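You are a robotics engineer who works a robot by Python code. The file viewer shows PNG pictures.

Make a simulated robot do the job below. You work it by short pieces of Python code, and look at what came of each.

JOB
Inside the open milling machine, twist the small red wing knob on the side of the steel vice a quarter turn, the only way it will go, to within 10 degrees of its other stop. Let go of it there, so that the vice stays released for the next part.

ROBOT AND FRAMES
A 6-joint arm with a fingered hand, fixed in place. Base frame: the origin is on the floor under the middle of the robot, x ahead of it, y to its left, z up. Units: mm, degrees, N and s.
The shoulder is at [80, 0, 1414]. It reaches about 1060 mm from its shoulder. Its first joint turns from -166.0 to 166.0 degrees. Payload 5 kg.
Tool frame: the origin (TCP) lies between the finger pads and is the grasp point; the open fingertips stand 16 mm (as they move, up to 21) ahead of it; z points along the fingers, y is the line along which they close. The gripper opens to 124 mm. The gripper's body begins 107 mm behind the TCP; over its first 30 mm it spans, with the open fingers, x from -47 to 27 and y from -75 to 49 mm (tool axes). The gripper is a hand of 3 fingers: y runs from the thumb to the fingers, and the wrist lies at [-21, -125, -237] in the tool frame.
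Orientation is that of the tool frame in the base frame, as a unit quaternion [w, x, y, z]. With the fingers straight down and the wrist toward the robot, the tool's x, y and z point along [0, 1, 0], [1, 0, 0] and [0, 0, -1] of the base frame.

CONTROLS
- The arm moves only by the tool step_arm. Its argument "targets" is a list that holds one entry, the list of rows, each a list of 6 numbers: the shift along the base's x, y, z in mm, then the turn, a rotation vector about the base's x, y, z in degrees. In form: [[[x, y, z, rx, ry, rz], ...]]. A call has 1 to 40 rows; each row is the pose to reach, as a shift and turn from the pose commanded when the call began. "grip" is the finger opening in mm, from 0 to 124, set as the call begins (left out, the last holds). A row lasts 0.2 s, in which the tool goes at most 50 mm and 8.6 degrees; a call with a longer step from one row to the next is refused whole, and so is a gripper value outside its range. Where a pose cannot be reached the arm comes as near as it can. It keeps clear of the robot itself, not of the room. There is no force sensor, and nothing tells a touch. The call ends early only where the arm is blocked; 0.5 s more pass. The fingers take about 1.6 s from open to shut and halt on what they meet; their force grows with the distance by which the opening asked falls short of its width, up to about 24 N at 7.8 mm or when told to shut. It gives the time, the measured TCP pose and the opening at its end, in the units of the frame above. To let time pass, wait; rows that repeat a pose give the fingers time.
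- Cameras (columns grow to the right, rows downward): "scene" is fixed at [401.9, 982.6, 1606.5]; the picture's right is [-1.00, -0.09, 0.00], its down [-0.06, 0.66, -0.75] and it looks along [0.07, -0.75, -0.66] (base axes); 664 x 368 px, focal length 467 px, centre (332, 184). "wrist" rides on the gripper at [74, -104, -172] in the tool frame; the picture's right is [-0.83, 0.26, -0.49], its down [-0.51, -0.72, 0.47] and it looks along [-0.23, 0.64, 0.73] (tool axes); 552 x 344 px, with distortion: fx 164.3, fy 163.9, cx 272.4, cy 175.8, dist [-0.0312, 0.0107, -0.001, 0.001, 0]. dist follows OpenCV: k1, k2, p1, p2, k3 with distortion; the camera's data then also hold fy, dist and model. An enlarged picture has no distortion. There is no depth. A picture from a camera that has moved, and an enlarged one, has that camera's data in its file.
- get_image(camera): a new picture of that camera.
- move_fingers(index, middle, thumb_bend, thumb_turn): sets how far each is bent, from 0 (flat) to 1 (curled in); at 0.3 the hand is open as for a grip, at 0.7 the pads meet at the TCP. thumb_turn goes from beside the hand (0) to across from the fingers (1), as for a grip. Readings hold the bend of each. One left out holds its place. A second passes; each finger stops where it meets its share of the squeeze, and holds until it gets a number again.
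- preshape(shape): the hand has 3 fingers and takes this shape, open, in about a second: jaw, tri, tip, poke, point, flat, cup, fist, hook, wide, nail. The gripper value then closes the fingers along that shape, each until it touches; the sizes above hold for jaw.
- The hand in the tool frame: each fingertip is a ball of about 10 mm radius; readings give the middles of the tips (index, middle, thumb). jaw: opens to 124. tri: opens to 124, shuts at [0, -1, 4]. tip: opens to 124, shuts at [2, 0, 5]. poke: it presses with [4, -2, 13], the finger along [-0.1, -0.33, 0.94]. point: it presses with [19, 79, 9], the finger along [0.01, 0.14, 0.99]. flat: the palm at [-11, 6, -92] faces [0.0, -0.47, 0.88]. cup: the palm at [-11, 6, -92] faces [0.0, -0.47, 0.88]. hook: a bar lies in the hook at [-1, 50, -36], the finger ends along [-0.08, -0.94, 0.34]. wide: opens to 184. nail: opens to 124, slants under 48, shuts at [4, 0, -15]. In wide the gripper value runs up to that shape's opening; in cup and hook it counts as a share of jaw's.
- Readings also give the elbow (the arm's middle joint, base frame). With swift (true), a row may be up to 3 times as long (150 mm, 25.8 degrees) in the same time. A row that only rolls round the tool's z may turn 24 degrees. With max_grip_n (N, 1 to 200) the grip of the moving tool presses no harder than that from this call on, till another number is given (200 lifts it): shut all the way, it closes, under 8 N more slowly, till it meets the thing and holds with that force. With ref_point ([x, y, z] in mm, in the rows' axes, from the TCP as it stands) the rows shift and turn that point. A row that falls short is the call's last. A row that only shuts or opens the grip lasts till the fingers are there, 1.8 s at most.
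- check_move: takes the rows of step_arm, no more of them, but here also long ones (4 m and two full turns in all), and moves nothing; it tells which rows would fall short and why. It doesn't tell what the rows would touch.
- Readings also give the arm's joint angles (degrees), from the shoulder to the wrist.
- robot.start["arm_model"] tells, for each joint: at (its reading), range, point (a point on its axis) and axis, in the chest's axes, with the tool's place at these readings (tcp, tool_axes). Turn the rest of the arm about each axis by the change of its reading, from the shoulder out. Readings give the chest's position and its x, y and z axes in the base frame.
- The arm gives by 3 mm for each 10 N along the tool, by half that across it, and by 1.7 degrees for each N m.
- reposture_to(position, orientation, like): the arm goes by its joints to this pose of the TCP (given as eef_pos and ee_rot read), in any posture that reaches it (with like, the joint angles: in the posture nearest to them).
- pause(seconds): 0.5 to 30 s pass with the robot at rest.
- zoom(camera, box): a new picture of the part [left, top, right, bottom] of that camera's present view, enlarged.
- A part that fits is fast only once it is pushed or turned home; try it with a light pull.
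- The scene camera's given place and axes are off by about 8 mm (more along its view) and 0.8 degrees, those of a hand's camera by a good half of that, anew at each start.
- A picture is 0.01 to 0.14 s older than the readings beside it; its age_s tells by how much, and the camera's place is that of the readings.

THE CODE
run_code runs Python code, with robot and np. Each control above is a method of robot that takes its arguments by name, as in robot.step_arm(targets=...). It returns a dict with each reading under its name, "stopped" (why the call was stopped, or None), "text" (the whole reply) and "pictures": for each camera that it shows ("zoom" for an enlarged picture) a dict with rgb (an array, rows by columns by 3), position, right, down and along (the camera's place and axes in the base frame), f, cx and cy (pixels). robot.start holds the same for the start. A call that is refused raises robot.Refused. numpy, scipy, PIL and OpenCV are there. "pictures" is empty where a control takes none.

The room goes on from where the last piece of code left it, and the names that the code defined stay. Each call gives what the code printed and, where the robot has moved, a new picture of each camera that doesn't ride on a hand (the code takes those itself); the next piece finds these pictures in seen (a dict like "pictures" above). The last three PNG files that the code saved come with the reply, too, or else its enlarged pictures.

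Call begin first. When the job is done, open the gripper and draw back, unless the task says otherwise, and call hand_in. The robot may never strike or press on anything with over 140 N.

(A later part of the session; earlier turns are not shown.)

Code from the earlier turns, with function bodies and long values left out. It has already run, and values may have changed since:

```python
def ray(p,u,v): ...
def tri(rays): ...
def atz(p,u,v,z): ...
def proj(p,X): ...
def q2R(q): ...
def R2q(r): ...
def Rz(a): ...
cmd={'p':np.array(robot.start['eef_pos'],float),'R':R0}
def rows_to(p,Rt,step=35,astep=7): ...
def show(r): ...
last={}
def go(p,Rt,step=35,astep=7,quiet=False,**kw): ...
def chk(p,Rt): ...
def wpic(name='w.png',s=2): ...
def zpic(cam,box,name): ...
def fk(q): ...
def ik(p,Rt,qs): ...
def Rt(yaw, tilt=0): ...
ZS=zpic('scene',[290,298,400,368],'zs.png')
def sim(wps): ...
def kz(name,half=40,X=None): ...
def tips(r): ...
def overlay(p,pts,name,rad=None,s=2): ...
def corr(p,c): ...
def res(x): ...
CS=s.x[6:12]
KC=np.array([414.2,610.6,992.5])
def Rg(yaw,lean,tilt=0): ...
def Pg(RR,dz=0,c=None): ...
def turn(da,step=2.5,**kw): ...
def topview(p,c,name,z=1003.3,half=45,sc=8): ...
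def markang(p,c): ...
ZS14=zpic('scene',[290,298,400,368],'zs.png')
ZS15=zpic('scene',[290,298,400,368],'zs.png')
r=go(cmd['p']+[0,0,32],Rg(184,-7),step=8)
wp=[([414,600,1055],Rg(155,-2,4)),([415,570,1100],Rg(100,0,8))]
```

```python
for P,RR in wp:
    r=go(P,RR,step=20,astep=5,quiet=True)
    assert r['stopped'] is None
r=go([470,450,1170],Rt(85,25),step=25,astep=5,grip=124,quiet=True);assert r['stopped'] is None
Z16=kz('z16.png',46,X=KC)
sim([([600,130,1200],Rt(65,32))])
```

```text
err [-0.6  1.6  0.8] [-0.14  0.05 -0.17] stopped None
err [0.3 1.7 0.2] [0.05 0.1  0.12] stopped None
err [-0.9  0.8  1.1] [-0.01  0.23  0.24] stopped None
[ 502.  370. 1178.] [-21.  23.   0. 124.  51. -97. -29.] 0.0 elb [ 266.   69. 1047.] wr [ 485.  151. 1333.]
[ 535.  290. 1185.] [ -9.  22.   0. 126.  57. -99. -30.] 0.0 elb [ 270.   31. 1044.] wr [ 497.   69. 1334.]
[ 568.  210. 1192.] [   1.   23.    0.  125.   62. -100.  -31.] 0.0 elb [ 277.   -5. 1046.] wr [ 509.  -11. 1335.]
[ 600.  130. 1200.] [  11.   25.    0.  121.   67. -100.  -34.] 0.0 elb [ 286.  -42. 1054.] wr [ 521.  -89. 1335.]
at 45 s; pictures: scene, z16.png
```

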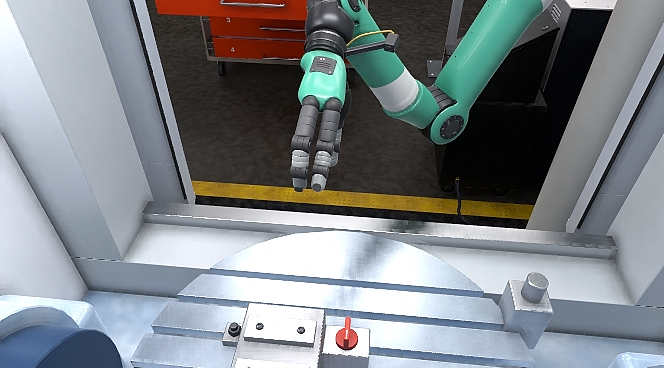

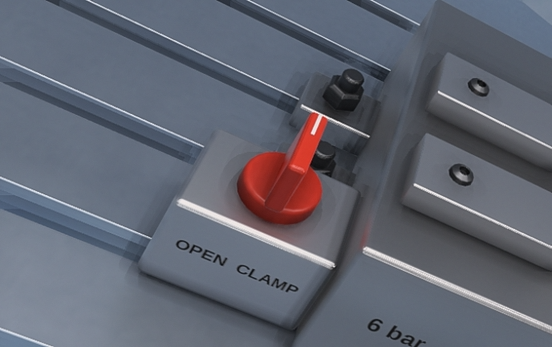

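```python
r=go([600,130,1200],Rt(65,32))
robot.pause(seconds=4)
ZS17=zpic('scene',[290,298,400,368],'zs.png')
print('start',markang(ZS,CS),'end',markang(ZS17,CS))
Z17=zpic('wrist',[108,118,200,176],'z.png')
```

```text
{'time': 47.1, 'stopped': None, 'eef_pos': [598.3, 130.0, 1203.6], 'ee_rot': [0.06, 0.206, 0.938, 0.273], 'width': 118.5, 'joint angles': [11.4, 24.0, 0.0, 120.9, 67.3, -99.4, -34.5], 'elbow': [282.6, -41.4, 1048.8], 'fingertips': [[9.3, 71.5, 3.8], [-15.3, 70.4, 5.1], [-0.7, -72.5, 2.2]], 'bend': [0.3, 0.3, 0.33, 0.97]}
err [-1.7  0.   3.6] [ 0.41 -0.2   0.23] stopped None
start -0.7 end 89.5
at 51 s; pictures: scene, zs.png, z.png
```

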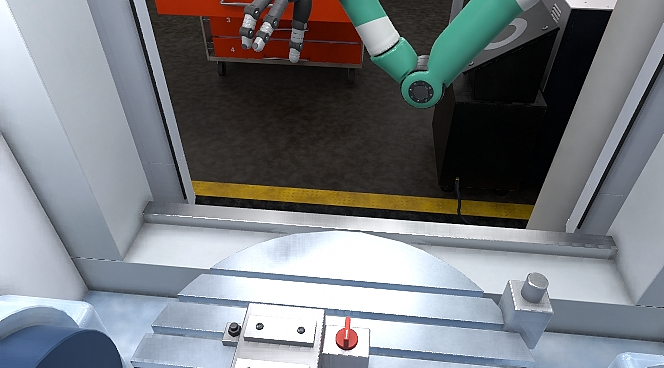

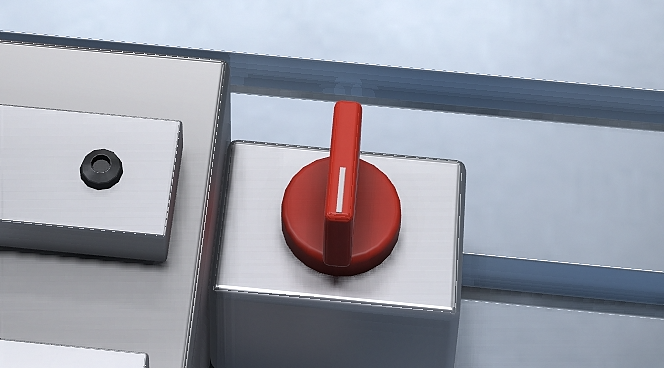

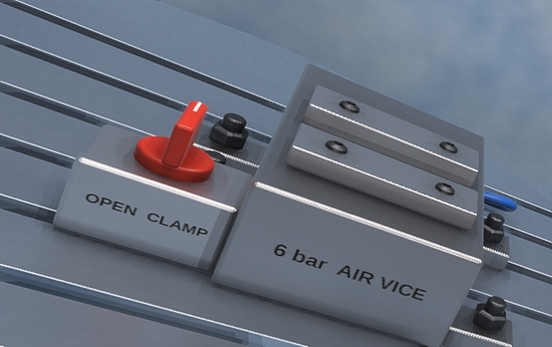

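Request:
hand_in()

```text
Handed in.
```

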